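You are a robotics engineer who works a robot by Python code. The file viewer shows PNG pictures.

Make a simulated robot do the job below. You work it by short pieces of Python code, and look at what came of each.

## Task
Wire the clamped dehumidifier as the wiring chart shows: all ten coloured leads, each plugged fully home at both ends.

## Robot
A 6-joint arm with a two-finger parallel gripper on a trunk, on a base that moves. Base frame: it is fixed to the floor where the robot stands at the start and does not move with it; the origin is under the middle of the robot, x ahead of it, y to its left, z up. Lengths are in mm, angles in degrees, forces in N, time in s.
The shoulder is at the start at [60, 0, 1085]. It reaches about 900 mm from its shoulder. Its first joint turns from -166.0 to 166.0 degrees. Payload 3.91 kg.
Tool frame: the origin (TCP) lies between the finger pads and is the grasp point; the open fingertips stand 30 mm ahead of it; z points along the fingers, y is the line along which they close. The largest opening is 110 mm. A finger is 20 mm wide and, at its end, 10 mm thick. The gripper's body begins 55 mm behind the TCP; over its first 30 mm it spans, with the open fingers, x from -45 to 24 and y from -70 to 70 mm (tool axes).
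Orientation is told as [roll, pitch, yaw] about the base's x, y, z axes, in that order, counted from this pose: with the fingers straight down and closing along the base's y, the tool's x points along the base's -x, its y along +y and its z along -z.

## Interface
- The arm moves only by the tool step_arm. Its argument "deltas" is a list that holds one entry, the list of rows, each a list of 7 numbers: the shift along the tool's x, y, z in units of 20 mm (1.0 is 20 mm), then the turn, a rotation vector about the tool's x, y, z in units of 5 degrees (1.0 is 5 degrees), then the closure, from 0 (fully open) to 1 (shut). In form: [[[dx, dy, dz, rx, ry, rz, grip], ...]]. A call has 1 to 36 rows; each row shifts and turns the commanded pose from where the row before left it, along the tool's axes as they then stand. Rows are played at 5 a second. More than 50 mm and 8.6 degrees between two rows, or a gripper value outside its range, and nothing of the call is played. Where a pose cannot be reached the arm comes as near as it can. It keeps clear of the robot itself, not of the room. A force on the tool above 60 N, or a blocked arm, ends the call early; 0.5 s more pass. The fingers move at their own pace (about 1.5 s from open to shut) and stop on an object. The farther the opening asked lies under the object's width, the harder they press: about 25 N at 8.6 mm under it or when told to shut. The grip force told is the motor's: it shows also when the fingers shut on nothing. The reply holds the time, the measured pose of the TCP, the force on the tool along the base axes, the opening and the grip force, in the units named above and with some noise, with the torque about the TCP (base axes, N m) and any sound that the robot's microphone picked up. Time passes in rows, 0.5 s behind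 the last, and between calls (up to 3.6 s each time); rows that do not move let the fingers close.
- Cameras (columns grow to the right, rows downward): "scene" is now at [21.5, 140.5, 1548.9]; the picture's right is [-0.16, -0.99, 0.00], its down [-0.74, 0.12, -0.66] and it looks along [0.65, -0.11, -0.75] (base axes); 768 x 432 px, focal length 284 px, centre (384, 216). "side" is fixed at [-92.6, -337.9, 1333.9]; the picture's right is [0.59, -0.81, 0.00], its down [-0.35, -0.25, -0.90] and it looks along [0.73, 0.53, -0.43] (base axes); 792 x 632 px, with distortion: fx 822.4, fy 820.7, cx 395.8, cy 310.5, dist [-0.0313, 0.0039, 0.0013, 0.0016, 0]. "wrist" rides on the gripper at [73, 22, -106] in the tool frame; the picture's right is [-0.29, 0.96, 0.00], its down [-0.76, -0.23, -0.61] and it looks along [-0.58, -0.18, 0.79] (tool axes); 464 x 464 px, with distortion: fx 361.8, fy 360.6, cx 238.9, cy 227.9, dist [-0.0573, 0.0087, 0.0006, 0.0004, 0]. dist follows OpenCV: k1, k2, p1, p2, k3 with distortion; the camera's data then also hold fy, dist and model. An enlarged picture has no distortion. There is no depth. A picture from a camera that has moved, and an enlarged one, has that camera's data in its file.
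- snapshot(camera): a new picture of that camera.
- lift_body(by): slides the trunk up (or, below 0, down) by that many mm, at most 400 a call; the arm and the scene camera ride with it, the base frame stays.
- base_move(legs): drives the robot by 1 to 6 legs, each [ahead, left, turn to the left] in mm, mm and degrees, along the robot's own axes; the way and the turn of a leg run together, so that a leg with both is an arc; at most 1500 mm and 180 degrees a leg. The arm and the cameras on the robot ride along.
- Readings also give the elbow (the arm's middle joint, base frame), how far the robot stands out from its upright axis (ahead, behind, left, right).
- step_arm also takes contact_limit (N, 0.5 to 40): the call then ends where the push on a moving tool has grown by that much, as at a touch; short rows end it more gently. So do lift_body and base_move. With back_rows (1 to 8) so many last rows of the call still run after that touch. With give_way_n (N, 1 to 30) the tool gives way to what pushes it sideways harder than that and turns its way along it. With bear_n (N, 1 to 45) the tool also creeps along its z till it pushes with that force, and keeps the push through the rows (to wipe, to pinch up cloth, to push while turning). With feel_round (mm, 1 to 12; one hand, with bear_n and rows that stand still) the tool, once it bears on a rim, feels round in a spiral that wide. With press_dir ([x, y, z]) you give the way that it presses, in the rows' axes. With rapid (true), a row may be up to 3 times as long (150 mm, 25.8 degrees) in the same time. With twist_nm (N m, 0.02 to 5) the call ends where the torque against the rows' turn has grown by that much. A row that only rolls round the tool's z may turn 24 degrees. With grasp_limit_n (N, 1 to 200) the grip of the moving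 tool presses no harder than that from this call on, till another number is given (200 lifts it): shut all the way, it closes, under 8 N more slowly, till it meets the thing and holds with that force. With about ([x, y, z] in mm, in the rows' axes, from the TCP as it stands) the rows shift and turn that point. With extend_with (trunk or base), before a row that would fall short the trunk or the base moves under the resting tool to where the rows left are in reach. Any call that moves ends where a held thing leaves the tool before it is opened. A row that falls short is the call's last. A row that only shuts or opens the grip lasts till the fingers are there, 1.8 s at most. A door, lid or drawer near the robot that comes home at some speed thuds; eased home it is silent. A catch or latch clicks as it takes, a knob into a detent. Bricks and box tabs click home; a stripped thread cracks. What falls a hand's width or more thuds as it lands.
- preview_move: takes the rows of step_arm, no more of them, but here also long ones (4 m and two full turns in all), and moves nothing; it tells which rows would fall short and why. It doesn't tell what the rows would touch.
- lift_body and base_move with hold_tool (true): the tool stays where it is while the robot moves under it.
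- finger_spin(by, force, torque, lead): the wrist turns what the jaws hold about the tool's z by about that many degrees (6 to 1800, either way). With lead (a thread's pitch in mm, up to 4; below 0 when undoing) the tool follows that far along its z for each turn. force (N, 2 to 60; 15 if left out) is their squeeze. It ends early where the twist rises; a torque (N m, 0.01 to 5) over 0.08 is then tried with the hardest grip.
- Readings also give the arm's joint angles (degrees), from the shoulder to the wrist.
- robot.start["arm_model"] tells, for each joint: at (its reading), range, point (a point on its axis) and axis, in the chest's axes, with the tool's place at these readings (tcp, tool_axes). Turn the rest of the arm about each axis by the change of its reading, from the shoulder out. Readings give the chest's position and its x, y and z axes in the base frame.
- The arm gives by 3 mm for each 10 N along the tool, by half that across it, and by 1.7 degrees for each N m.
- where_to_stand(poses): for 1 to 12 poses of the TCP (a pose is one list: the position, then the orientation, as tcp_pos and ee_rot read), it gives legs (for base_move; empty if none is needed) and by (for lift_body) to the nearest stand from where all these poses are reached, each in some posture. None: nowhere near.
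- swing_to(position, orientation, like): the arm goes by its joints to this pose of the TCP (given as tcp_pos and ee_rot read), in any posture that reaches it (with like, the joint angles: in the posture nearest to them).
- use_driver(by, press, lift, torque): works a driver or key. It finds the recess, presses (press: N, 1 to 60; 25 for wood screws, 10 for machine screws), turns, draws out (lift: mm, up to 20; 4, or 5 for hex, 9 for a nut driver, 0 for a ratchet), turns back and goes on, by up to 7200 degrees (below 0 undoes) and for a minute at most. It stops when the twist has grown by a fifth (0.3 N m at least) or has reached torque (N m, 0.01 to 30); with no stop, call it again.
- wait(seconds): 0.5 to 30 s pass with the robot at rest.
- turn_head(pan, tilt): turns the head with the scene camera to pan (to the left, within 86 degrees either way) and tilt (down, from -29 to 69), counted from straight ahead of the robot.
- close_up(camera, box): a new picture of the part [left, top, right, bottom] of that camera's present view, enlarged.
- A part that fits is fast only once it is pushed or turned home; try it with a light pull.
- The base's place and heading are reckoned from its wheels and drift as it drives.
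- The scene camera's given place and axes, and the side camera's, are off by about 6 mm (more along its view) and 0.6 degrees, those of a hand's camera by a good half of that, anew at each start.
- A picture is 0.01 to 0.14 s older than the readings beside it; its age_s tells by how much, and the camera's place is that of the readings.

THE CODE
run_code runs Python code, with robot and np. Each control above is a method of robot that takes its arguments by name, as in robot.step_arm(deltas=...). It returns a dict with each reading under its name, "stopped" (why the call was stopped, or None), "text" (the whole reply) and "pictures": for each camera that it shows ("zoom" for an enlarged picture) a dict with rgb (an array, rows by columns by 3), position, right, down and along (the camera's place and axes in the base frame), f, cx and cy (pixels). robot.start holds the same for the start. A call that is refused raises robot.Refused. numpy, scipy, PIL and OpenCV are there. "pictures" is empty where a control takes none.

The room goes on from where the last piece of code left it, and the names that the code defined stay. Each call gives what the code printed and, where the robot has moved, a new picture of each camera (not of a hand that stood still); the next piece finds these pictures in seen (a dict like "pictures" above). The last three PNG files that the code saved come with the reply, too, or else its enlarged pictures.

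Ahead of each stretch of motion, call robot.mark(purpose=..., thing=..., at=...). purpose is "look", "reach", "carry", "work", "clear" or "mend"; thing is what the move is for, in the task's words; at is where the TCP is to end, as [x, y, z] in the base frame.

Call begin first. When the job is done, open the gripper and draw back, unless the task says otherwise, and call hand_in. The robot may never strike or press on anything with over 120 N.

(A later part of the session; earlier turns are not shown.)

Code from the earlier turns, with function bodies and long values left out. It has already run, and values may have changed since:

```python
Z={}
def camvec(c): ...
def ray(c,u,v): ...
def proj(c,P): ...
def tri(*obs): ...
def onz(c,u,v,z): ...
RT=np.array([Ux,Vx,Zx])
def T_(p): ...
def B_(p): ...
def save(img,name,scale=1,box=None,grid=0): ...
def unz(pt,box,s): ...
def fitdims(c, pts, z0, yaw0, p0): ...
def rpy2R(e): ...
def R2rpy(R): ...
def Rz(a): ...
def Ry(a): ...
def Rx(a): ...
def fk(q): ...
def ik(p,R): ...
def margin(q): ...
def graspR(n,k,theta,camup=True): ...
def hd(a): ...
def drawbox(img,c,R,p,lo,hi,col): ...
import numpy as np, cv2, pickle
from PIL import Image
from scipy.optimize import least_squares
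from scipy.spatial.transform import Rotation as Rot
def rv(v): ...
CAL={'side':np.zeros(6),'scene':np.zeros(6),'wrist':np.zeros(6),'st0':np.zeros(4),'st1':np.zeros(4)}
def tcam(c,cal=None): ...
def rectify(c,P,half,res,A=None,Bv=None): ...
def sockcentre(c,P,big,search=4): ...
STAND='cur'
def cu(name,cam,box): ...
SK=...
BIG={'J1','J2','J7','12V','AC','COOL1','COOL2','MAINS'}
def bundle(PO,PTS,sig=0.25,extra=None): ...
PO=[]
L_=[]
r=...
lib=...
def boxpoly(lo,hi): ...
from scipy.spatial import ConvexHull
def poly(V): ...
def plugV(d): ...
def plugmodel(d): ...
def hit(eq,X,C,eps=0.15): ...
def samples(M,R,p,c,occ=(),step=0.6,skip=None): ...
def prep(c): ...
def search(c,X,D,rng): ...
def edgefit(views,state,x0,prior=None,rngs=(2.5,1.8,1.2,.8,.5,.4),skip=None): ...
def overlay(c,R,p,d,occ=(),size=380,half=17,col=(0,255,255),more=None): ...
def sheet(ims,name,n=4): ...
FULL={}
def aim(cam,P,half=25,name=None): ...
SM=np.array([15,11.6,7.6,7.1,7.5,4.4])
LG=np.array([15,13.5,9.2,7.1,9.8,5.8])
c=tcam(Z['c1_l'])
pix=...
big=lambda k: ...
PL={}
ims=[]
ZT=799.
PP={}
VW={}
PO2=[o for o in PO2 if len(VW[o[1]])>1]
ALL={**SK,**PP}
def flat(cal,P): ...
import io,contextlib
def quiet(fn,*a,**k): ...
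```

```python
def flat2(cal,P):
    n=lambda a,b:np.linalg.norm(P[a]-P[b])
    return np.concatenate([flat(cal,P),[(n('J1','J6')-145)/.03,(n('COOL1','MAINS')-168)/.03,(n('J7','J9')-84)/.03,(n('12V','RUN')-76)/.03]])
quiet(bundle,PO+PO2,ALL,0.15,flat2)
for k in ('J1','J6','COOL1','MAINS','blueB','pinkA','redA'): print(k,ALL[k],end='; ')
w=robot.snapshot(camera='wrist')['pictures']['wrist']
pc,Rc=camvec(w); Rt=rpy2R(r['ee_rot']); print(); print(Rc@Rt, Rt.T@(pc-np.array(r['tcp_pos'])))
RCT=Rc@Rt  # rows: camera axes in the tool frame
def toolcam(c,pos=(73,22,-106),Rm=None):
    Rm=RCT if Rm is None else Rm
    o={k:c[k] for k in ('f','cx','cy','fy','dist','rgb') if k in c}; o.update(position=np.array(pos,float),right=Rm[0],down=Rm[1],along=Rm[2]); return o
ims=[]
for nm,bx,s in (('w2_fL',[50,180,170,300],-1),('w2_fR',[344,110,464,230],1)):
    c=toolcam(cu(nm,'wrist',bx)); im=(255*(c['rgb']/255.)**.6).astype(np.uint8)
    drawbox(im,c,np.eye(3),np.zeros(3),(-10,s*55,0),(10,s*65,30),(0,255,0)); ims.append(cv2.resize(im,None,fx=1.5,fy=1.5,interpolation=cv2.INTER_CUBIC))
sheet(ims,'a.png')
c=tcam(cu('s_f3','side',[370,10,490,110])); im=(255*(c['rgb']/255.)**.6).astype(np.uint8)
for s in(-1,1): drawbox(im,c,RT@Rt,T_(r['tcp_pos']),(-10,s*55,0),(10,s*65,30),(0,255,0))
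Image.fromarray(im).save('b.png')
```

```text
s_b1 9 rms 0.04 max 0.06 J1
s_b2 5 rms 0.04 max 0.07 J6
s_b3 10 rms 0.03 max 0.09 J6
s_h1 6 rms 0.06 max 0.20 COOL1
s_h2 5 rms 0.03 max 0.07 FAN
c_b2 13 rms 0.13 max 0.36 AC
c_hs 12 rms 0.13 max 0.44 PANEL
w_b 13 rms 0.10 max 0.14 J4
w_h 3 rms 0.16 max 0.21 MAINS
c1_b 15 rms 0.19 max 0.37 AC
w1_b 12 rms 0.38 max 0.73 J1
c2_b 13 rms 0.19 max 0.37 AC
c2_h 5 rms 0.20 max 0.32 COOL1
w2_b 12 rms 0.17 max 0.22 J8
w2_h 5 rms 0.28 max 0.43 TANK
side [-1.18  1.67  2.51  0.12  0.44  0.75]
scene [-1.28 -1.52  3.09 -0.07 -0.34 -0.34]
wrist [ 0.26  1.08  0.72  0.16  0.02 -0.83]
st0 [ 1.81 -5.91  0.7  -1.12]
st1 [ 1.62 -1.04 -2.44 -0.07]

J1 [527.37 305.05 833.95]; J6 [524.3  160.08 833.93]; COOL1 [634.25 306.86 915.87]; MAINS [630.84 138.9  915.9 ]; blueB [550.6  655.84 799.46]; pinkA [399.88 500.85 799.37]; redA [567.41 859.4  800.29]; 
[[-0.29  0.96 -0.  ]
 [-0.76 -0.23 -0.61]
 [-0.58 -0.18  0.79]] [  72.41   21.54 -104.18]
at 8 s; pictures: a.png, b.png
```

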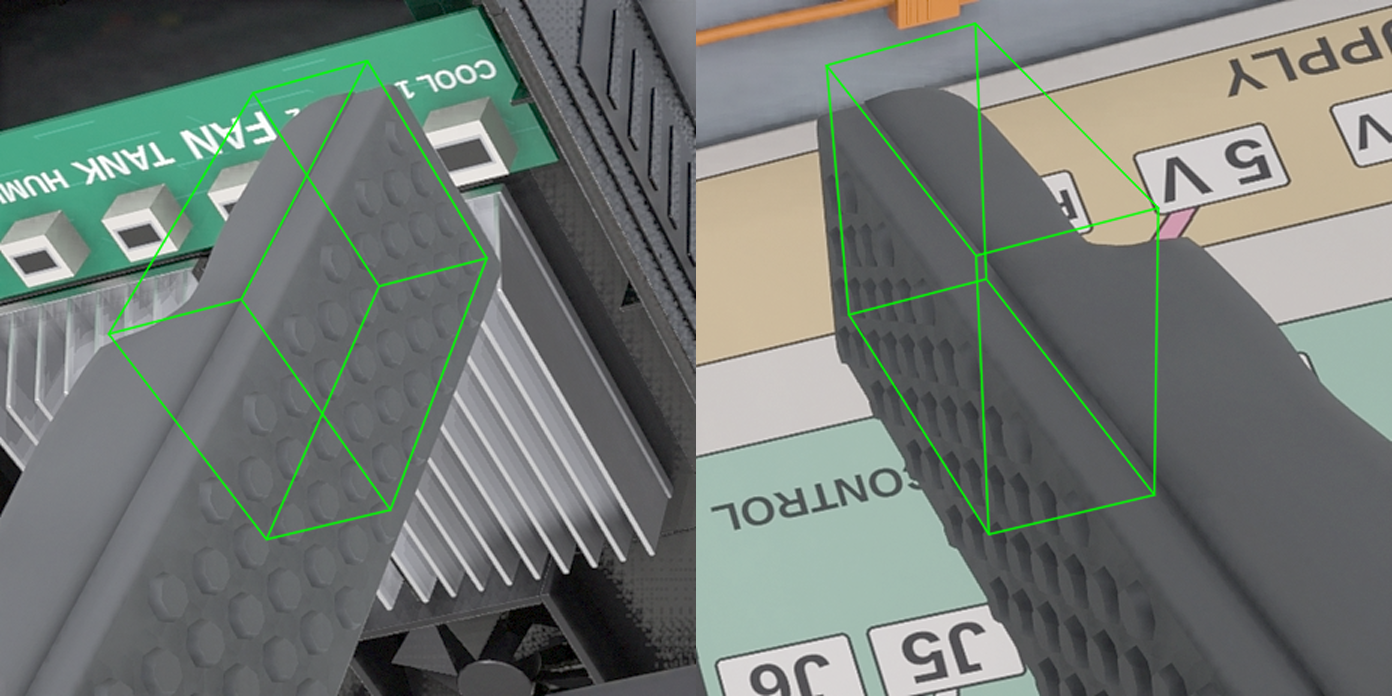

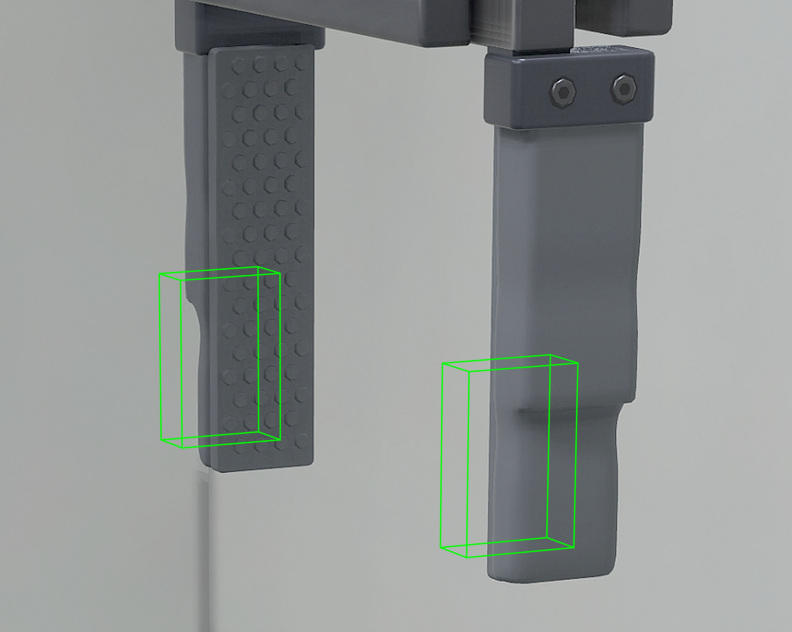

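```python
M0=np.array([73,22,-106.])
def handof(w,cal=None):
    """hand pose (table frame) from a wrist picture's reported place"""
    cal=cal or CAL
    pc,Rc=camvec(w); R=Rc.T@RCT; p=pc-R@M0; p=RT@p; R=RT@R
    st=w.get('stand')
    if st in cal:
        e=cal[st]; Q=Rz(e[3]); o=np.array([520,300,0.]); p=Q@(p-o)+o+e[:3]; R=Q@R
    return p,R
FO=[('w2_fL','w2_fL',(-10,-55,30),(501/1.5,263/1.5)),('w2_fL','w2_fL',(10,-55,30),(385/1.5,78/1.5)),('w2_fR','w2_fR',(10,55,30),(120/1.5,112/1.5)),('w2_fR','w2_fR',(-10,55,30),(141/1.5,348/1.5)),
('s_f3','w2_fL',(10,55,30),(221,472)),('s_f3','w2_fL',(-10,55,30),(314,464)),('s_f3','w2_fL',(10,-55,30),(488,577)),
('s_f1','w_b',(10,55,30),(382,601)),('s_f1','w_b',(-10,55,30),(464,570)),('s_f2','w_b',(10,-55,30),(302,588)),
('s_g2','w1_b',(10,55,30),(307,500)),('s_g2','w1_b',(-10,55,30),(372,494)),('s_g2','w1_b',(10,-55,30),(462,583))]
def fing(cal):
    out=[]
    for n,wn,X,uv in FO:
        p,R=handof(Z[wn],cal); c=tcam(Z[n],cal); Xw=p+R@np.array(X,float)
        out.append((proj(c,Xw)[0]-uv)*((Xw-c['position'])@c['along'])/c['f'])
    return np.array(out)
print(fing(CAL).T)
quiet(bundle,PO+PO2,ALL,0.15,lambda cal,P:np.concatenate([flat2(cal,P),fing(cal).ravel()/.25]))
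print(fing(CAL).T)
for k in ('J1','J6','COOL1','MAINS','blueB','pinkA','redA'): print(k,ALL[k],end='; ')
```

```text
[[-1.72 -1.7   1.22  1.18 -6.58 -5.68 -7.38 -5.05 -4.39 -5.96 -3.79 -3.69 -5.15]
 [-1.81 -2.92 -3.44 -2.53 -2.67 -2.73 -3.16 -2.9  -3.18 -2.87 -0.27 -0.37 -0.67]]
s_b1 9 rms 0.04 max 0.08 12V
s_b2 5 rms 0.03 max 0.06 J6
s_b3 10 rms 0.03 max 0.09 J6
s_h1 6 rms 0.06 max 0.16 COOL1
s_h2 5 rms 0.05 max 0.10 MAINS
c_b2 13 rms 0.14 max 0.39 AC
c_hs 12 rms 0.15 max 0.49 PANEL
w_b 13 rms 0.14 max 0.26 AC
w_h 3 rms 0.16 max 0.25 MAINS
c1_b 15 rms 0.23 max 0.38 J8
w1_b 12 rms 0.46 max 0.87 12V
c2_b 13 rms 0.15 max 0.30 AC
c2_h 5 rms 0.24 max 0.45 HUMID
w2_b 12 rms 0.19 max 0.33 J6
w2_h 5 rms 0.30 max 0.46 PANEL
side [-13.53  -1.13   1.4    0.11   0.82   0.89]
scene [-4.02  1.11 -2.7  -0.02 -0.13 -0.03]
wrist [ 0.43 -0.6  -4.72  0.26 -0.17 -0.49]
st0 [ 0.31 -1.57  0.46 -1.05]
st1 [ 1.06  0.15 -1.03  0.  ]

[[ 0.24  0.46 -0.65 -0.6  -1.15 -0.34 -1.33  0.16  0.62 -0.72  0.38  0.4  -0.18]
 [ 0.54 -0.04 -0.25 -0.    0.08  0.01 -0.45 -0.84 -1.13 -1.11  0.94  0.81  0.48]]
J1 [520.81 306.83 836.86]; J6 [516.79 161.88 836.89]; COOL1 [627.8  308.02 918.84]; MAINS [623.21 140.1  918.79]; blueB [546.56 657.47 802.19]; pinkA [394.71 503.4  802.12]; redA [564.82 860.95 802.96];
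at 8 s; pictures: none, as the robot has not moved
```

```python
def stfix(p,R,e):
    Q=Rz(e[3]); o=np.array([520,300,0.]); return Q@(p-o)+o+e[:3],Q@R
def handof(w,cal=None):
    cal=cal or CAL
    pc,Rc=camvec(w); R=Rc.T@RCT; p=pc-R@M0; p=RT@p; R=RT@R
    st=w.get('stand')
    if st in cal: p,R=stfix(p,R,cal[st])
    h=w.get('hk')
    if h in cal: p=p+cal[h][:3]; R=rv(cal[h][3:])@R
    return p,R
def wristcam(c,p,R,cal=None):
    cal=cal or CAL; d=cal['wrist']
    pos=M0+RCT.T@d[:3]; Rc=rv(d[3:]).T@RCT
    o={k:c[k] for k in ('f','cx','cy','fy','dist','rgb','cam','F') if k in c}; Rw=Rc@R.T
    o.update(position=p+R@pos,right=Rw[0],down=Rw[1],along=Rw[2]); o['f']=c['f']*(1+cal['misc'][0]/100); return o
def tcam(c,cal=None):
    cal=cal or CAL
    if c['cam']=='wrist': return wristcam(c,*handof(c,cal),cal)
    p,R=camvec(c); d=cal[c['cam']]
    p=p+R.T@d[:3]; R=rv(d[3:]).T@R; p=RT@p; R=R@RT.T
    st='st0' if c['cam']=='side' else c.get('stand')
    if st in cal: p,Rt_=stfix(p,R.T,cal[st]); R=Rt_.T
    o={k:c[k] for k in ('f','cx','cy','fy','dist','rgb','cam') if k in c}
    o.update(position=p,right=R[0],down=R[1],along=R[2]); return o
CAL['misc']=np.zeros(3)
for h in('h0','h1','h2'): CAL[h]=np.zeros(6)
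for n,c in Z.items():
    if c['cam']=='wrist': c['hk']={'st0':'h0','st1':'h1','cur':'h2'}[c['stand']]
PRI={'side':[3.5,3.5,6,.4,.4,.4],'scene':[3.5,3.5,6,.4,.4,.4],'wrist':[2,2,3.5,.25,.25,.25],'misc':[.5,1.,.5]}
def pri(k): return np.array(PRI.get(k,[.7,.7,.7,.1,.1,.1] if k[0]=='h' else [10,10,.5,1]))
def bundle(PO,PTS,sig=0.25,extra=None):
    names=sorted({k for _,k,_ in PO}); keys=list(CAL)
    x0=np.concatenate([CAL[k] for k in keys]+[PTS[k] for k in names])
    def unp(x):
        i=0;cal={}
        for k in keys: cal[k]=x[i:i+len(CAL[k])]; i+=len(CAL[k])
        return cal,{k:x[i+3*j:i+3*j+3] for j,k in enumerate(names)}
    by={}
    for n,k,uv in PO: by.setdefault(n,[]).append((k,uv))
    def f(x,show=False):
        cal,P=unp(x); out=[]
        for n,l in by.items():
            c=tcam(Z[n],cal); X=np.array([P[k] for k,_ in l]); e=(proj(c,X)-np.array([uv for _,uv in l]))*(((X-c['position'])@c['along'])/c['f'])[:,None]
            if show: print(n,len(l),'rms %.2f'%np.sqrt((e**2).mean()),'max %.2f'%abs(e).max(),l[abs(e).max(1).argmax()][0])
            out.append(e.ravel()/sig)
        for k in keys: out.append(cal[k]/pri(k))
        for grp in (['J%d'%i for i in range(1,10)],['12V','5V','RUN','AC'],['COOL1','COOL2','FAN','TANK','HUMID','PANEL','MAINS']):
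            zz=np.array([P[k][2] for k in grp if k in P]); 
            if len(zz): out.append((zz-zz.mean())/0.1)
        if extra: out.append(extra(cal,P))
        return np.concatenate(out)
    r=least_squares(f,x0,loss='soft_l1',f_scale=2,max_nfev=30)
    cal,P=unp(r.x); f(r.x,True); CAL.update(cal); PTS.update(P)
    for k in keys: print(k,CAL[k])
def fing(cal):
    out=[]
    for n,wn,X,uv in FO:
        p,R=handof(Z[wn],cal); c=tcam(Z[n],cal); Xw=p+R@(np.array(X,float)+[0,np.sign(X[1])*cal['misc'][2],cal['misc'][1]])
        out.append((proj(c,Xw)[0]-uv)*((Xw-c['position'])@c['along'])/c['f'])
    return np.array(out)
CAL['side']*=0
quiet(bundle,PO+PO2,ALL,0.15,lambda cal,P:np.concatenate([flat2(cal,P),fing(cal).ravel()/.25]))
print(fing(CAL).T)
for k in ('J1','J6','COOL1','MAINS','blueB','pinkA','redA'): print(k,ALL[k],end='; ')
```

```text
s_b1 9 rms 0.03 max 0.06 12V
s_b2 5 rms 0.02 max 0.03 J6
s_b3 10 rms 0.02 max 0.06 J6
s_h1 6 rms 0.02 max 0.04 COOL2
s_h2 5 rms 0.03 max 0.06 MAINS
c_b2 13 rms 0.01 max 0.03 J9
c_hs 12 rms 0.02 max 0.03 J9
w_b 13 rms 0.03 max 0.07 AC
w_h 3 rms 0.04 max 0.08 MAINS
c1_b 15 rms 0.02 max 0.04 COOL1
w1_b 12 rms 0.02 max 0.04 J2
c2_b 13 rms 0.02 max 0.05 J1
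c2_h 5 rms 0.03 max 0.05 COOL1
w2_b 12 rms 0.03 max 0.07 J6
w2_h 5 rms 0.02 max 0.05 TANK
side [-0.11  0.22 -1.04  0.13 -0.2   0.41]
scene [-1.38 -1.02 -2.75 -0.19 -0.27 -0.09]
wrist [ 0.22 -0.72 -5.69  0.22 -0.13 -0.54]
st0 [ 1.09 -1.57  0.02 -1.  ]
st1 [ 0.55 -0.06 -0.09  0.01]
misc [-0.11  0.29  0.89]
h0 [-0.64 -0.65 -0.35 -0.01 -0.01 -0.03]
h1 [ 0.28  0.76  0.03  0.06 -0.03 -0.  ]
h2 [ 0.57 -0.54  0.26  0.01  0.09  0.03]

[[-0.1   0.22 -0.07 -0.06 -0.47  0.33 -0.1  -0.24  0.23 -0.    0.05  0.05 -0.12]
 [ 0.54  0.1  -0.22 -0.11  0.17  0.14 -0.11  0.03 -0.23  0.05  0.05 -0.06 -0.  ]]
J1 [520.59 306.15 837.1 ]; J6 [516.82 161.19 837.17]; COOL1 [627.62 307.39 919.14]; MAINS [623.25 139.46 919.15]; blueB [545.67 657.18 802.53]; pinkA [394.05 502.45 802.48]; redA [563.43 860.59 803.37];
at 8 s; pictures: none, as the robot has not moved
```

```python
for k in SK: SK[k]=ALL[k].copy()
ZT=798.7; DIM={}
for col in 'blue yellow pink white green purple red orange brown black'.split():
    ks=[col+'A',col+'B']; d0=LG if big(ks[0]) else SM; views=[];own=[]; x0=[]
    for j,k in enumerate(ks):
        if len(VW[k])==1:
            c=tcam(Z[VW[k][0]]); uv=[o[2] for o in [('',k,None)]]
            ALL[k]=ALL[k]+np.array([-4.5,4,0]); 
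        x0+=[ALL[k][0],ALL[k][1],PL[k][2]-0.4]
        for n in VW[k]: views.append((tcam(Z[n]),())); own.append(j)
    st=lambda x,vi:(Rz(x[3*own[vi]+2]),np.array([x[3*own[vi]],x[3*own[vi]+1],x[12]+x[8]/2]),x[6:12])
    x,sc_=edgefit(views,st,np.r_[x0,d0,ZT],prior=lambda x:np.r_[(x[6:12]-d0)/1.,(x[12]-ZT)/.3],rngs=(2.5,1.5,1,.6,.4,.3))
    DIM[col]=x[6:12]; PL[ks[0]]=x[:3]; PL[ks[1]]=x[3:6]; print(col,x,np.array(sc_))
s=tcam(Z['s_hs']); ch=tcam(Z['c2_h'])
def onV(c,u,v,V): p,d=ray(c,u,v); return p+d*(V-p[1])/d[1]
print('left wall front top',tri((s,179,145),(ch,115,340)))
print('right wall front top',tri((s,490,378),(ch,607,237)))
print('board front left',onz(s,266,171,909.1),onz(ch,100,285,909.1),'right',onz(ch,543,232,909.1))
print('fin top front',tri((s,416,155),(ch,120,142)),onV(s,572,122,290),'last',onV(s,643,297,137))
print('left rim',onV(s,300,122,333),onV(s,665,42,333))
print('right rim',onV(s,568,368,118),onV(s,790,303,118))
```

```text
blue [ 468.    400.85 -106.74  545.51  656.5    72.93   14.38   11.73    7.42    7.5     7.66    3.87  798.89] [0.79 0.91 0.81 0.79 0.76 0.8 ]
yellow [421.38 454.09 -91.07 426.41 721.54  88.76  14.55  11.7    7.24   7.25   7.57   4.06 798.99] [0.78 0.9  0.74 0.79]
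pink [394.   502.45 -91.42 399.68 739.79  88.57  14.47  11.7    7.22   7.35   7.61   4.01 799.01] [0.81 0.86 0.78 0.78]
white [478.3  496.7  -91.51 485.59 763.95  88.49  14.51  11.81   7.08   7.32   7.61   3.98 799.12] [0.82 0.88 0.94 0.82 0.82]
green [568.83 550.53 -91.66 576.42 817.88  88.58  14.58  11.75   7.39   7.3    7.58   4.01 798.88] [0.71 0.89 0.84 0.76 0.78]
purple [605.49 541.99 -91.45 612.22 779.35  88.53  14.61  11.68   7.38   7.3    7.66   4.03 798.9 ] [0.76 0.9  0.86 0.8  0.82]
red [563.56 860.63 178.1  830.99 854.82  -2.76  14.71  14.1    9.05   7.1    9.98   5.54 798.92] [0.85 0.88 0.27]
orange [625.58 402.98 -93.61 641.54 669.63  86.68  14.48  14.13   8.8    7.34  10.     5.73 799.14] [0.77 0.89 0.69 0.75 0.84]
brown [503.98 834.01 178.48 731.67 830.58  -2.43  14.66  14.22   9.08   7.15  10.03   5.49 798.83] [0.83 0.89 0.3 ]
black [449.9  508.   -91.68 458.92 855.17  88.29  14.46  14.1    8.97   7.41  10.     5.59 798.92] [0.8  0.83 0.78 0.77]
left wall front top (array([558.14, 335.93, 926.85]), [0.7, 0.7])
right wall front top (array([562.03, 120.82, 929.76]), [7.8, 7.8])
board front left [599.93 323.39 909.1 ] [598.43 325.5  909.1 ] right [592.01 126.46 909.1 ]
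fin top front (array([666.12, 294.87, 917.05]), [1.0, 1.0]) [757.67 290.   916.84] last [647.18 137.   929.05]
left rim [625.05 333.   925.72] [861.56 333.   923.32]
right rim [591.2  118.   922.12] [709.84 118.   920.38]
at 8 s; pictures: none, as the robot has not moved
```

```python
lib=r'''
from scipy.spatial.transform import Slerp, RotationSpline
from scipy.interpolate import CubicSpline, PchipInterpolator
SM=np.array([14.5,11.8,7.4,7.3,7.6,4.0]); LG=np.array([14.5,14.2,9.0,7.3,10.,5.6])
def dims(col): return LG if col in('red','orange','brown','black') else SM
YB=-1.49; bU=hd(YB); bV=hd(YB+90)
ST={'grip':0.}
def note(r):
    ST['r']=r; ST['p']=T_(r['tcp_pos']); ST['R']=RT@rpy2R(r['ee_rot'])
    ja=r['joint angles']; ST['q']=np.array([ja[0],ja[1],ja[3],ja[4],ja[5],ja[6]])
    ST['cp']=T_(r['chest position']); ST['cR']=RT@np.array(r['chest axes']).T
    return r
def ikT(p,R,qn):
    s=ik(ST['cR'].T@(p-ST['cp']),ST['cR'].T@R)
    if not s: return None
    s=[q+360*np.round((qn-q)/360) for q in s]
    return min(s,key=lambda q:np.abs(q-qn)[3:].sum())
def fkT(q):
    p,R,E,W=fk(q); return ST['cR']@p+ST['cp'],ST['cR']@R,ST['cR']@E+ST['cp'],ST['cR']@W+ST['cp']
def gpts(w):
    P=[];N=[]
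    def add(n,xs,ys,zs,r=0):
        for x in xs:
            for y in ys:
                for z in zs: P.append((x,y,z,r)); N.append(n)
    h=w/2
    add('tip',(-10,0,10),(-h-10,-h,h,h+10),(30,20,10))
    add('finger',(-11,11),(-h-16,-h,h,h+16),(1,-15,-30,-45))
    add('body',(-24,0,24),np.linspace(-1,1,9)*max(62,h+16),(-55,-70,-85,-100))
    add('conn',(-45,),(-20,0,20),(-58,-80,-100))
    add('cam',(81,),(24.5,),(-117,),25); add('cam',(55,),(16,),(-125,),10); add('cam',(75,),(22,),(-150,),10)
    add('wrist',(0,),(0,),(-135,-155,-175),46); add('wrist',(0,),(0,),(-205,),68)
    return np.array(P),np.array(N)
def sdbox(X,lo,hi):
    d=np.maximum(np.array(lo)-X,X-np.array(hi)); return np.linalg.norm(np.maximum(d,0),axis=1)+np.minimum(d.max(1),0)
ca=np.arctan2(141,262)
CHR=Ry(np.degrees(ca)); CHO=np.array([660,0,803.])
OBS={'table':lambda X:sdbox(X,(358,55,760),(900,890,798.9)),
 'chart':lambda X:sdbox((X-CHO)@CHR,(0,372,-5),(10,797,300)),
 'housing':lambda X:np.minimum(sdbox(X,(594,118,799),(870,336,920)),sdbox(X,(650,118,799),(870,336,928))),
 'wallL':lambda X:sdbox(X,(545,330,799),(870,338,927)),'wallR':lambda X:sdbox(X,(541,108,799),(870,120,927)),
 'boards':lambda X:sdbox(X,(385,110,799),(535,335,827)),'caps':lambda X:sdbox(X,(400,165,799),(455,205,852)),
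 'plate':lambda X:sdbox(X,(365,80,799),(870,365,806)),'clamps':lambda X:sdbox(X,(385,335,799),(520,355,825)),'block':lambda X:sdbox(X,(565,336,799),(615,372,845)),
 'plat':lambda X:sdbox(X,(-100,290,865),(285,625,960))}
def check(poses,w=30,verbose=True):
    q=ST['q'].copy(); Q=[]; P,N=gpts(w); best={}
    for i,(p,R) in enumerate(poses):
        qn=ikT(p,R,q)
        if qn is None: print('UNREACHABLE row',i); return None
        Q.append(qn); q=qn; _,_,E,W=fkT(q)
        X=np.concatenate([P[:,:3]@R.T+p,[E+(W-E)*t for t in(0,.25,.5,.75)]]); rr=np.r_[P[:,3],[75,65,60,60]]; NN=np.r_[N,['arm']*4]
        for k,f in OBS.items():
            d=f(X)-rr; j=d.argmin()
            if k not in best or d[j]<best[k][0]: best[k]=(round(float(d[j]),1),str(NN[j]),i)
    Q=np.array(Q); dq=np.abs(np.diff(np.r_[[ST['q']],Q],axis=0)).max(0)
    if verbose: print(len(poses),'rows; q end',np.round(Q[-1]),'margin',round(min(margin(x) for x in Q)),'max dq',np.round(dq),'J6',np.round([Q[:,4].min(),Q[:,4].max()]),{k:v for k,v in best.items() if v[0]<35})
    return Q
def resample(fn,vmm,vdeg,ease=True):
    s=np.linspace(0,1,300); PR=[fn(t) for t in s]
    d=[max(np.linalg.norm(b[0]-a[0])/vmm,np.degrees(Rot.from_matrix(a[1].T@b[1]).magnitude())/vdeg,1e-9) for a,b in zip(PR,PR[1:])]
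    c=np.r_[0,np.cumsum(d)]; tot=c[-1]
    if ease and tot>2.5:
        n=int(np.ceil(tot+2)); v=np.minimum(1,np.minimum(np.arange(1,n+1),np.arange(n,0,-1))/3.); u=np.cumsum(v)/v.sum()
    else:
        n=max(1,int(np.ceil(tot))); u=np.arange(1,n+1)/n
    return [fn(float(np.interp(x*tot,c,s))) for x in u]
def spline(wps,vmm=40,vdeg=7.5,pt=(0,0,30),ease=True):
    pt=np.array(pt,float)
    P=np.array([p+R@pt for p,R in wps]); Rs=Rot.from_matrix([R for _,R in wps])
    d=np.maximum(np.linalg.norm(np.diff(P,axis=0),axis=1)/40,np.degrees((Rs[:-1].inv()*Rs[1:]).magnitude())/7.5)+1e-3
    t=np.r_[0,np.cumsum(d)]/d.sum(); f=PchipInterpolator(t,P); g=RotationSpline(t,Rs) if len(wps)>2 else Slerp(t,Rs)
    def fn(s):
        R=g(min(max(s,0),t[-1])).as_matrix(); return f(s)-R@pt,R
    return resample(fn,vmm,vdeg,ease)
def rows(poses,start,grip):
    p,R=start; out=[]
    g=np.broadcast_to(np.array(grip,float),(len(poses),))
    for (pn,Rn),gi in zip(poses,g):
        out.append([*(R.T@(pn-p)/20),*(np.degrees(Rot.from_matrix(R.T@Rn).as_rotvec())/5),gi]); p,R=pn,Rn
    return [[float(x) for x in r] for r in out]
def G(w): return float(np.clip(1-w/110.,0,1))
def cur(): return ST['p'].copy(),ST['R'].copy()
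def brief(r):
    print('t',r['clock'],'p',ST['p'],'F',T_(r['ft_force']),'w',r['gripper_width'],'gf',r['gripper_force'],'q',np.round(ST['q']),'stopped:',r['stopped'],*[l for l in r['text'].split('\n') if any(k in l.lower() for k in('sound','click','short','thud','heard','felt'))])
def run(poses,grip=None,start=None,hold=0,**kw):
    grip=ST['grip'] if grip is None else grip
    rw=rows(poses,start or cur(),grip); rw+=[[0.]*6+[rw[-1][6]]]*hold; ST['grip']=rw[-1][6]
    n=int(np.ceil(len(rw)/36)); k=int(np.ceil(len(rw)/n))
    for i in range(0,len(rw),k):
        r=note(robot.step_arm(deltas=[rw[i:i+k]],**kw)); brief(r)
        if r['stopped']: break
    e=ST['p']-poses[-1][0]; print('  err',e,'rot',np.degrees(Rot.from_matrix(ST['R']@poses[-1][1].T).as_rotvec()))
    return r
def mark(purpose,thing,p): robot.mark(purpose=purpose,thing=thing,at=[round(float(x),1) for x in B_(p)])
def tablegrasp(col,Rp,pp,theta=35,gap=0.6,n1=-8.3):
    d=dims(col); R=graspR(Rp[:,0],Rp[:,2],theta); c1=pp+Rp[:,0]*n1+Rp[:,2]*(-d[2]/2+gap)
    return c1-R@np.array([-10,0,30.]),R
def lying(k):
    x=PL[k]; return Rz(x[2]),np.array([x[0],x[1],ZT+dims(k[:-1])[2]/2])
'''
open('lib3.py','w').write(lib); exec(lib)
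ZT=798.9
print(np.degrees(np.arctan2(-(SK['J1']-SK['J6'])[0],(SK['J1']-SK['J6'])[1])),np.degrees(np.arctan2(-(SK['COOL1']-SK['MAINS'])[0],(SK['COOL1']-SK['MAINS'])[1])))
note(r); print(fkT(ST['q'])[0]-ST['p'])
gp,gR=tablegrasp('blue',*lying('blueB'))
pre=(gp+np.array([0,0,16.])-gR[:,2]*6,gR)
mid=(pre[0]+np.array([-10,-15,70.]),gR)
path=spline([cur(),mid,pre]); Q=check(path,20); print(np.round(Q))
pv=robot.preview_move(deltas=[rows(path,cur(),G(19))]); print(pv['text'])
```

```text
-1.4901248041140818 -1.4910444615761589
[ 0.21 -0.19  0.19]
21 rows; q end [ -2.  66. 110. 106.  54.   4.] margin 33 max dq [ 2.  8.  3. 11.  4.  8.] J6 [53. 82.] {'table': (20.0, 'tip', 20)}
[[ -8.   5.  95.   1.  80.  10.]
 [ -7.   6.  94.   3.  81.  12.]
 [ -6.   8.  94.   7.  82.  17.]
 [ -4.   9.  94.  11.  82.  20.]
 [ -3.  10.  94.  14.  82.  24.]
 [ -2.  11.  95.  18.  81.  28.]
 [ -0.  12.  97.  22.  79.  31.]
 [  1.  14.  98.  26.  78.  34.]
 [  2.  15. 100.  30.  75.  36.]
 [  3.  16. 103.  35.  73.  38.]
 [  4.  18. 105.  39.  70.  39.]
 [  5.  20. 108.  45.  66.  40.]
 [  6.  23. 111.  51.  63.  39.]
 [  6.  26. 114.  58.  59.  37.]
 [  6.  31. 116.  66.  56.  33.]
 [  5.  37. 118.  77.  53.  27.]
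 [  3.  45. 119.  89.  53.  19.]
 [  1.  52. 117.  97.  53.  13.]
 [ -1.  59. 114. 102.  53.   8.]
 [ -2.  64. 112. 105.  54.   5.]
 [ -2.  66. 110. 106.  54.   4.]]
every row is in reach
at 8 s; pictures: scene, wrist, side
```

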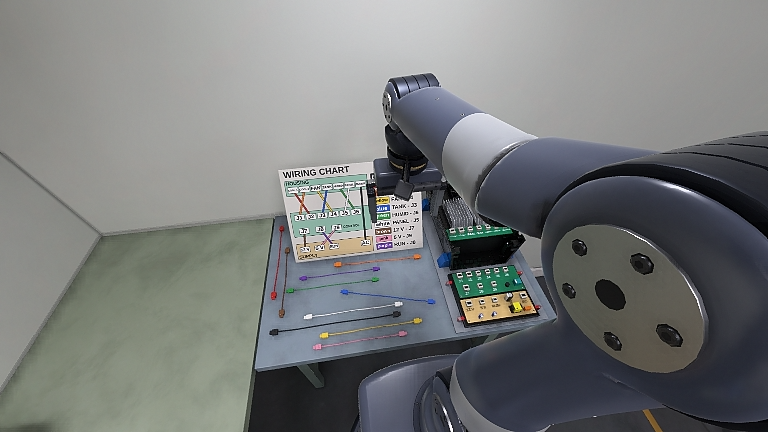

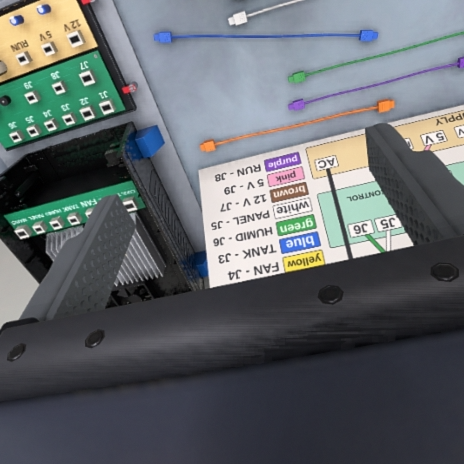

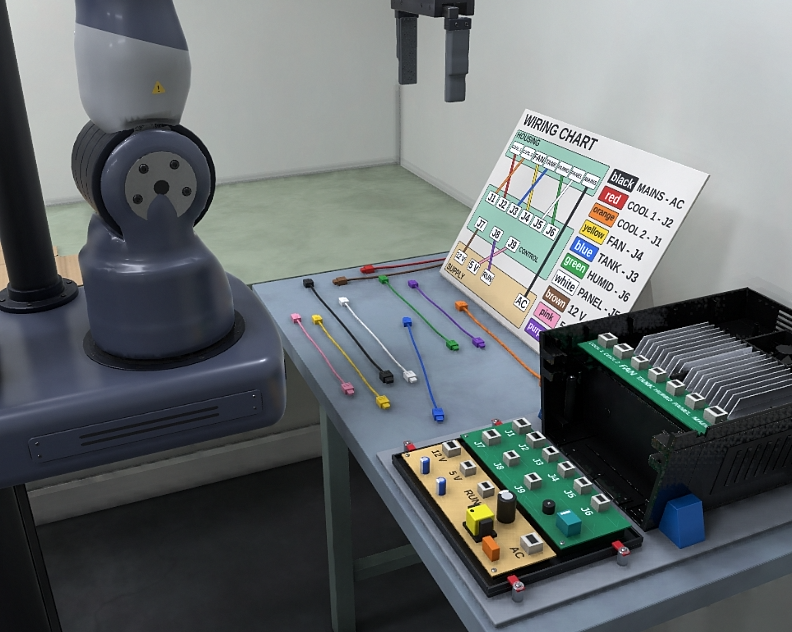

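```python
mark('reach','blue lead, first plug',gp)
r=run(path[:17],G(19))
if np.linalg.norm(ST['p']-path[16][0])<6 and not r['stopped']:
    r=run(path[17:],G(19),start=path[16],hold=1)
print(r['text'])
```

```text
t 13.0 p [520.51 597.93 956.8 ] F [ 0.1  -0.17  0.3 ] w 18.7 gf 0.1 q [  3.  44. 119.  88.  52.  20.] stopped: None
  err [-1.23 -0.5   2.76] rot [0.07 0.2  0.11]
t 14.4 p [535.62 626.61 845.6 ] F [-0.57 -0.22  0.8 ] w 18.7 gf 0.0 q [ -2.  66. 111. 106.  54.   4.] stopped: None
  err [-0.48  0.75  1.26] rot [ 0.21 -0.    0.05]
clock: 14.4
tcp_pos: [780.0, 266.7, 845.6]
ee_rot: [-0.1, 55.2, -137.7]
ft_force: [-0.6, 0.1, 0.8]
torque: [0.01, -0.01, 0.0]
gripper_width: 18.7
gripper_force: 0.0
joint angles: [-2.1, 66.0, 0.0, 110.6, 105.9, 54.2, 4.0]
elbow: [660.5, 150.0, 1300.2]
joints allow a turn about the tool's z of: [160.0, -170.0]
trunk travel left (down, up): [-565.0, 25.0]
robot x, y, heading: [333.3, 332.8, -31.6]
stands out: [463.0, 296.0, 296.0, 296.0]
chest position: [335.4, 338.2, 1124.9]
chest axes: [[0.8514, -0.5245, -0.0008], [0.5245, 0.8514, -0.0005], [0.001, 0.0, 1.0]]
head pan, tilt: [-9.2, 48.5]
at 14 s; pictures: scene, wrist, side
```

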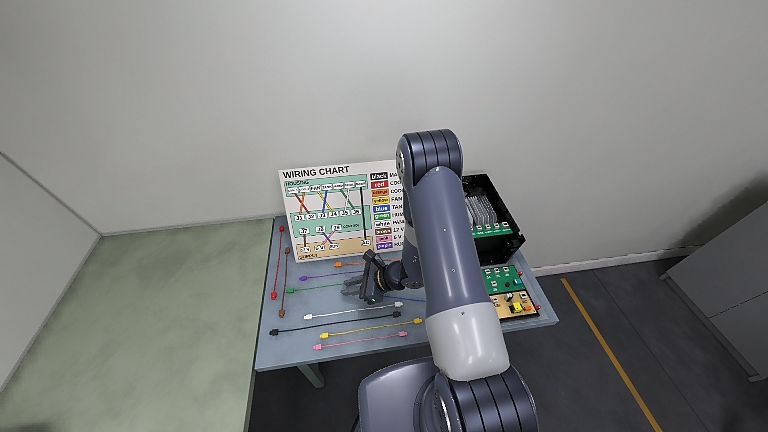

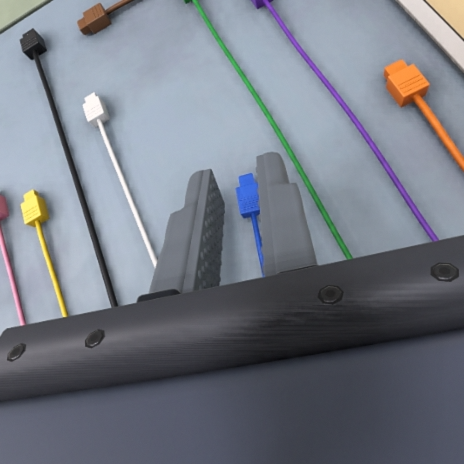

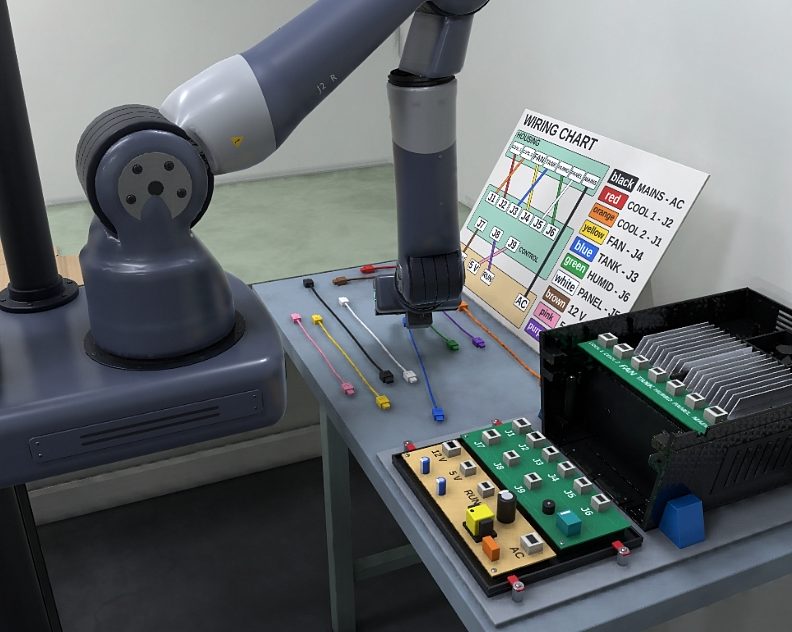

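```python
lib=r'''
def fingers(w,p,R):
    h=w/2+0.3; out=[]
    for s in(-1,1):
        a,b=sorted((s*h,s*(h+10))); out.append((poly(boxpoly((-10,a,0),(10,b,30.3))),R,p))
        a,b=sorted((s*h,s*(h+16))); out.append((poly(boxpoly((-11,a,-55),(11,b,1))),R,p))
    out.append((poly(boxpoly((-24,-64,-100),(24,64,-47))),R,p))
    return out
def wsnap():
    w=dict(robot.snapshot(camera='wrist')['pictures']['wrist']); w['cam']='wrist'; w['stand']='cur'; return w
def raw(cam,P,half,name=None):
    aim(cam,P,half,'_tmp'); 
    if name: Z[name]=Z['_tmp']
    return Z['_tmp']
def shiftfit(c,R,P,d,occ,starts=((0,0),),rngs=(2,1.2,.7,.4)):
    st=lambda y,vi:(R,P+y[0]*c['right']+y[1]*c['down'],d)
    b=max([edgefit([(c,occ)],st,s,rngs=rngs) for s in starts],key=lambda o:o[1][0] if o[1] else 0)
    return st(b[0],0)[1],(b[1][0] if b[1] else 0)
NH=[3]
def locate(plugs=(),socks=(),show=True):
    """true hand pose from known plugs and sockets in the wrist picture"""
    w=wsnap(); hp,hR=handof(w); occ=fingers(ST['r']['gripper_width'],hp,hR); O=[]; ims=[]; tw=tcam(w); hk='h%d'%NH[0]; NH[0]+=1
    for k in list(plugs)+list(socks):
        R,P=lying(k) if k in PL else (None,SK[k]); uv=proj(tw,P)[0]
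        if not(12<uv[0]<452 and 12<uv[1]<452): continue
        nm=hk+'_'+k; c0=raw('wrist',P,20,nm); c=tcam(c0)
        if k in PL:
            Q,sc=shiftfit(c,R,P,dims(k[:-1]),occ,((0,0),(1.5,0),(-1.5,0),(0,1.5),(0,-1.5))); ims.append(overlay(c,R,Q,dims(k[:-1]),occ,size=260)); ok=sc>.4
        else:
            o=sockcentre(c,P,k in BIG); ok=o is not None and o[1]>.7
            if ok: Q,sc=o[2],o[1]
        if ok: O.append((nm,k,P,proj(c,Q)[0])); print('  ',k,'score %.2f'%sc,Q-P)
        c0['hk']=hk
    def f(x):
        p=hp+x[:3]; R=rv(x[3:])@hR; out=[x/np.array([1.5,1.5,1.5,.15,.15,.15])]
        for nm,k,P,uv in O:
            c=wristcam(Z[nm],p,R); out.append((proj(c,P)[0]-uv)*((P-c['position'])@c['along'])/c['f']/.15)
        return np.concatenate(out)
    r=least_squares(f,np.zeros(6),loss='soft_l1'); x=r.x; CAL[hk]=x; LOC.extend(O)
    p=hp+x[:3]; R=rv(x[3:])@hR
    print('hand corr',x,'res',np.abs(r.fun[6:]).max()*.15 if O else None,'true-reading',p-ST['p'],np.degrees(Rot.from_matrix(R@ST['R'].T).as_rotvec()))
    if show and ims: sheet(ims,'a.png',5)
    return p,R
LOC=[]
'''
open('lib4.py','w').write(lib); exec(lib)
hp,hR=locate(['blueB','orangeB','whiteB','yellowB','blackB','brownA'])
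def showfing(cam,hp,hR,name,half=30,w=None):
    w=w or ST['r']['gripper_width']
    c0=raw(cam,hp+hR[:,2]*25,half); c=wristcam(c0,hp,hR) if cam=='wrist' else tcam(c0); im=(255*(c['rgb']/255.)**.7).astype(np.uint8)
    for s in(-1,1): drawbox(im,c,hR,hp,(-10,s*w/2,0),(10,s*(w/2+10),30),(0,255,0))
    Image.fromarray(cv2.resize(im,None,fx=1.3,fy=1.3)).save(name)
showfing('wrist',hp,hR,'b.png'); showfing('scene',hp,hR,'c.png')
print(gp-hp)
```

```text
blueB score 0.81 [0.48 1.11 0.39]
   orangeB score 0.85 [0.64 1.2  0.41]
   whiteB score 0.85 [0.12 1.01 0.38]
   yellowB score 0.85 [0.05 0.86 0.33]
   blackB score 0.86 [0.12 1.02 0.39]
   brownA score 0.83 [0.24 0.96 0.35]
hand corr [-0.45 -0.85 -0.82  0.07  0.02 -0.07] res 0.11394761468663596 true-reading [ 0.8  -0.72 -1.26] [0.03 0.07 0.1 ]
[  1.13   4.67 -19.44]
at 14 s; pictures: a.png, b.png, c.png
```

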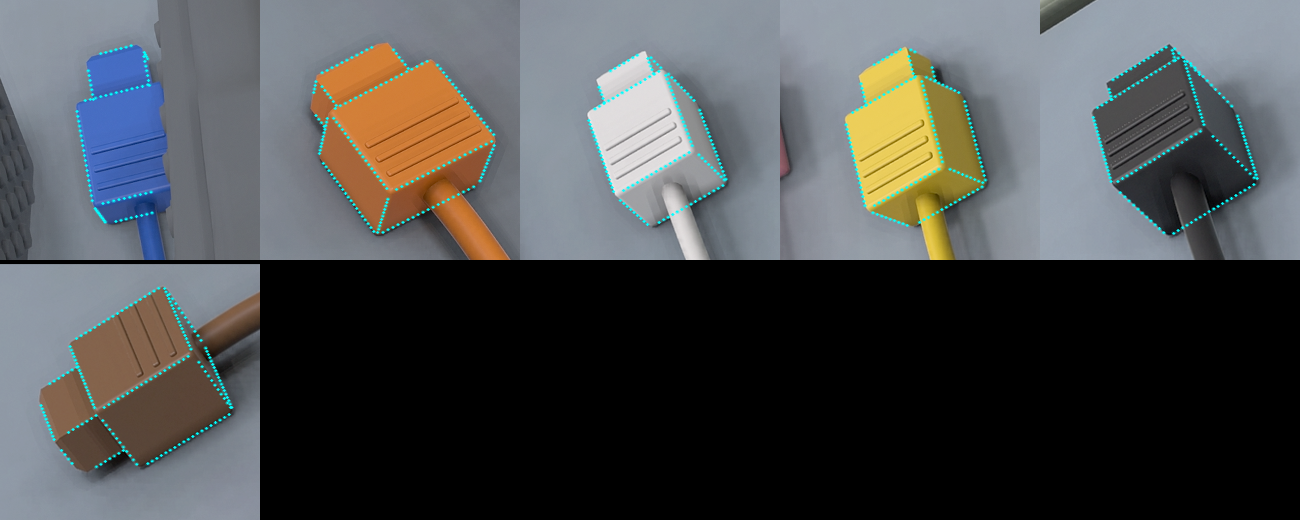

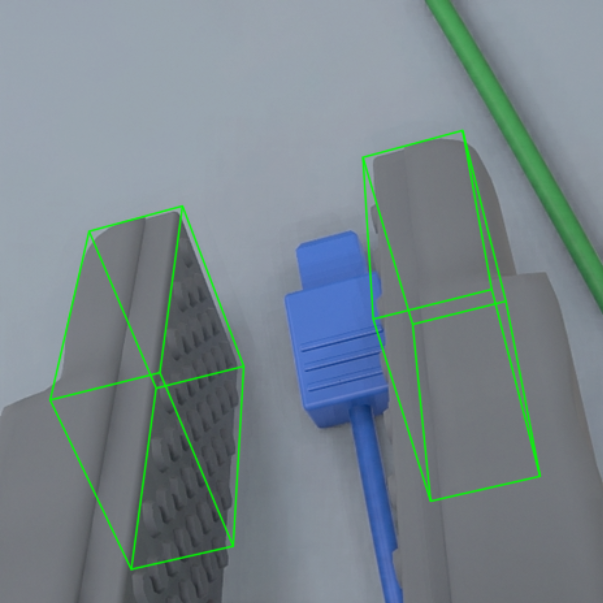

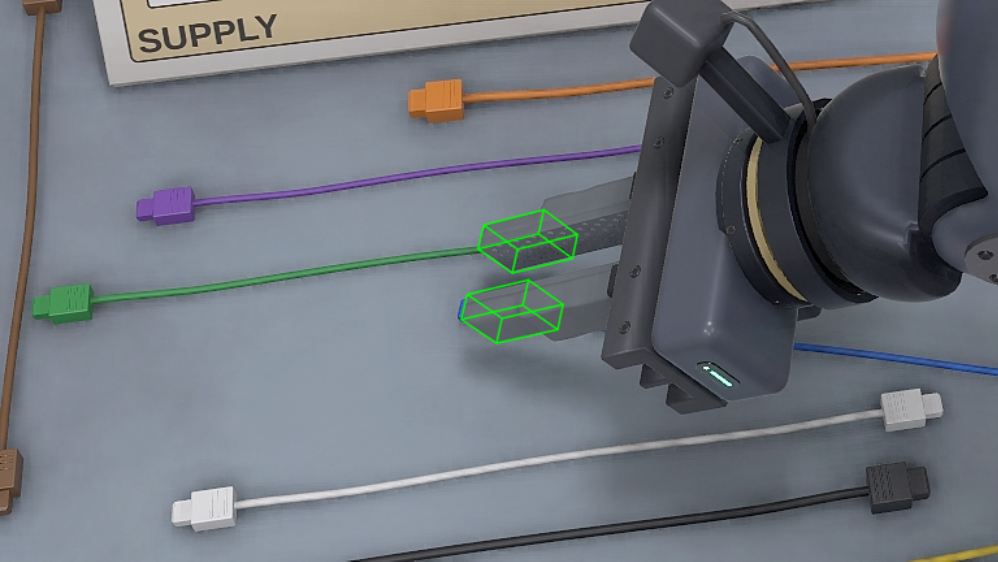

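```python
def line(a,b,n):
    sl=Slerp([0,1],Rot.from_matrix([a[1],b[1]])); return [(a[0]+(b[0]-a[0])*t,sl(t).as_matrix()) for t in np.arange(1,n+1)/n]
off=hp-ST['p']
a=(gp+[0,0,9.],gR); b=(gp+[0,0,2.],gR); c=(gp+[0,0,-1.6],gR)
path=line((hp,hR),a,2)+line(a,b,2)+line(b,c,8)
r=run(path,start=(hp,hR),contact_limit=2.5)
print(r['text']); print('true-gp',ST['p']+off-gp)
```

```text
t 17.1 p [536.54 631.34 825.4 ] F [-0.16 -0.32  0.7 ] w 18.6 gf 0.1 q [ -3.  70. 108. 108.  55.   2.] stopped: stopped in row 10: the force on the tool changed by as much as was asked; the commanded pose now lies on the row's line, as far along as the tool got
  err [-1.01  0.78  2.1 ] rot [0.32 0.02 0.03]
clock: 17.1
tcp_pos: [783.2, 270.3, 825.4]
ee_rot: [-0.2, 55.3, -137.8]
ft_force: [-0.3, -0.2, 0.7]
torque: [-0.01, -0.03, -0.01]
gripper_width: 18.6
gripper_force: 0.1
joint angles: [-2.9, 69.6, 0.0, 108.5, 107.7, 54.6, 2.2]
elbow: [673.0, 146.8, 1280.4]
joints allow a turn about the tool's z of: [170.0, -170.0]
trunk travel left (down, up): [-565.0, 25.0]
robot x, y, heading: [333.3, 332.8, -31.6]
stands out: [464.0, 296.0, 296.0, 296.0]
chest position: [335.3, 338.1, 1124.9]
chest axes: [[0.8514, -0.5245, -0.0008], [0.5245, 0.8514, -0.0005], [0.0009, 0.0, 1.0]]
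head pan, tilt: [-9.2, 48.5]
stopped in row 10: the force on the tool changed by as much as was asked; the commanded pose now lies on the row's line, as far along as the tool got
true-gp [-0.2   0.06 -0.76]
at 17 s; pictures: scene, wrist, side
```

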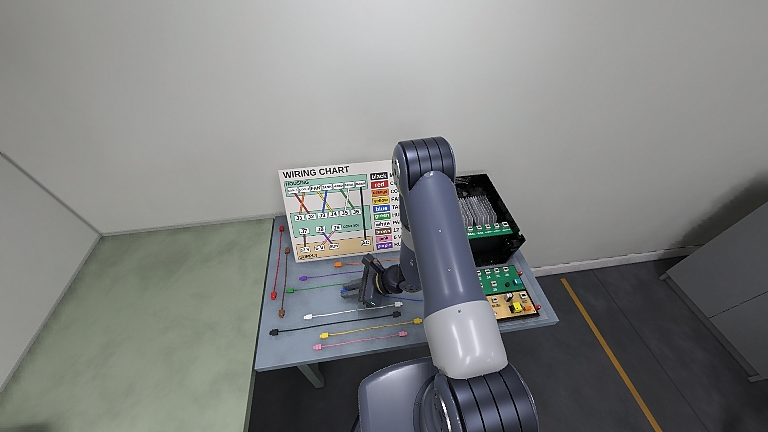

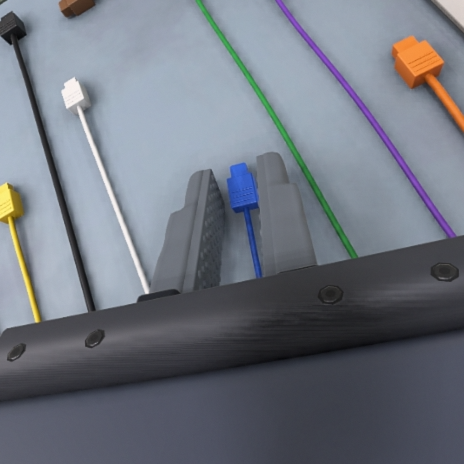

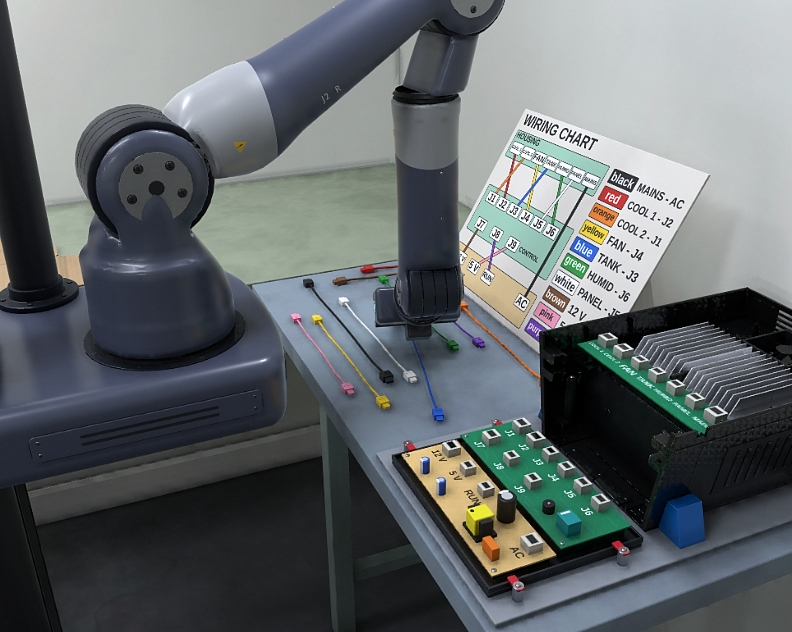

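```python
mark('reach','blue lead, first plug',gp)
p0,R0_=cur()
r=run([(p0+[0,0,0.5],R0_)],1.0,hold=4)
hp,hR=locate(['orangeB','whiteB','yellowB','blackB'],show=False)
def heldfit(col,hp,hR,init,cams=('wrist',),pri_=(1.5,.3,1.5,1,3,1),starts=((0,0,0),),name='a.png',extraocc=()):
    d=dims(col); Rh,ph=init; w=ST['r']['gripper_width']; occ=fingers(w,hp,hR)+list(extraocc); V=[]
    for cam in cams:
        c0=raw(cam,hp+hR@(ph-Rh[:,0]*4),18); V.append((wristcam(c0,hp,hR) if cam=='wrist' else tcam(c0),occ))
    loc=lambda x:(Rh@rv(x[3:6]),ph+Rh@x[:3])
    def st(x,vi):
        R,p=loc(x); return hR@R,hp+hR@p,d
    b=max([edgefit(V,st,[s[0],0,s[1],0,s[2],0],prior=lambda x:x/np.array(pri_)) for s in starts],key=lambda o:sum(o[1]))
    print('held: shift n,w,k / rot',b[0],'score',np.array(b[1]))
    sheet([overlay(c,*st(b[0],0),occ,size=420) for c,_ in V],name)
    return loc(b[0])
Rp,pp=lying('blueB'); HELD0=(gR.T@Rp,gR.T@(pp-gp)); print(HELD0)
HELD=heldfit('blue',hp,hR,HELD0,('wrist','scene'))
```

```text
t 18.4 p [536.78 629.16 826.8 ] F [ 0.5  -0.05 -0.1 ] w 11.1 gf 25.0 q [ -3.  70. 109. 108.  55.   2.] stopped: None
  err [ 0.24 -2.18  0.9 ] rot [-0.21  0.   -0.08]
   orangeB score 0.84 [0.7  0.67 0.2 ]
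   whiteB score 0.82 [1.06 0.27 0.02]
hand corr [-0.95 -0.83  0.27  0.03  0.05 -0.04] res 0.023006652833017886 true-reading [ 0.46  0.16 -1.78] [0.09 0.06 0.16]
(array([[ 0.57,  0.  ,  0.82],
       [ 0.  , -1.  ,  0.  ],
       [ 0.82,  0.  , -0.57]]), array([-2.7 , -0.  , 35.02]))
held: shift n,w,k / rot [ 1.07 -0.22  0.14 -0.47  1.22  0.05] score [0.82 0.83]
at 18 s; pictures: scene, wrist, side, a.png
```

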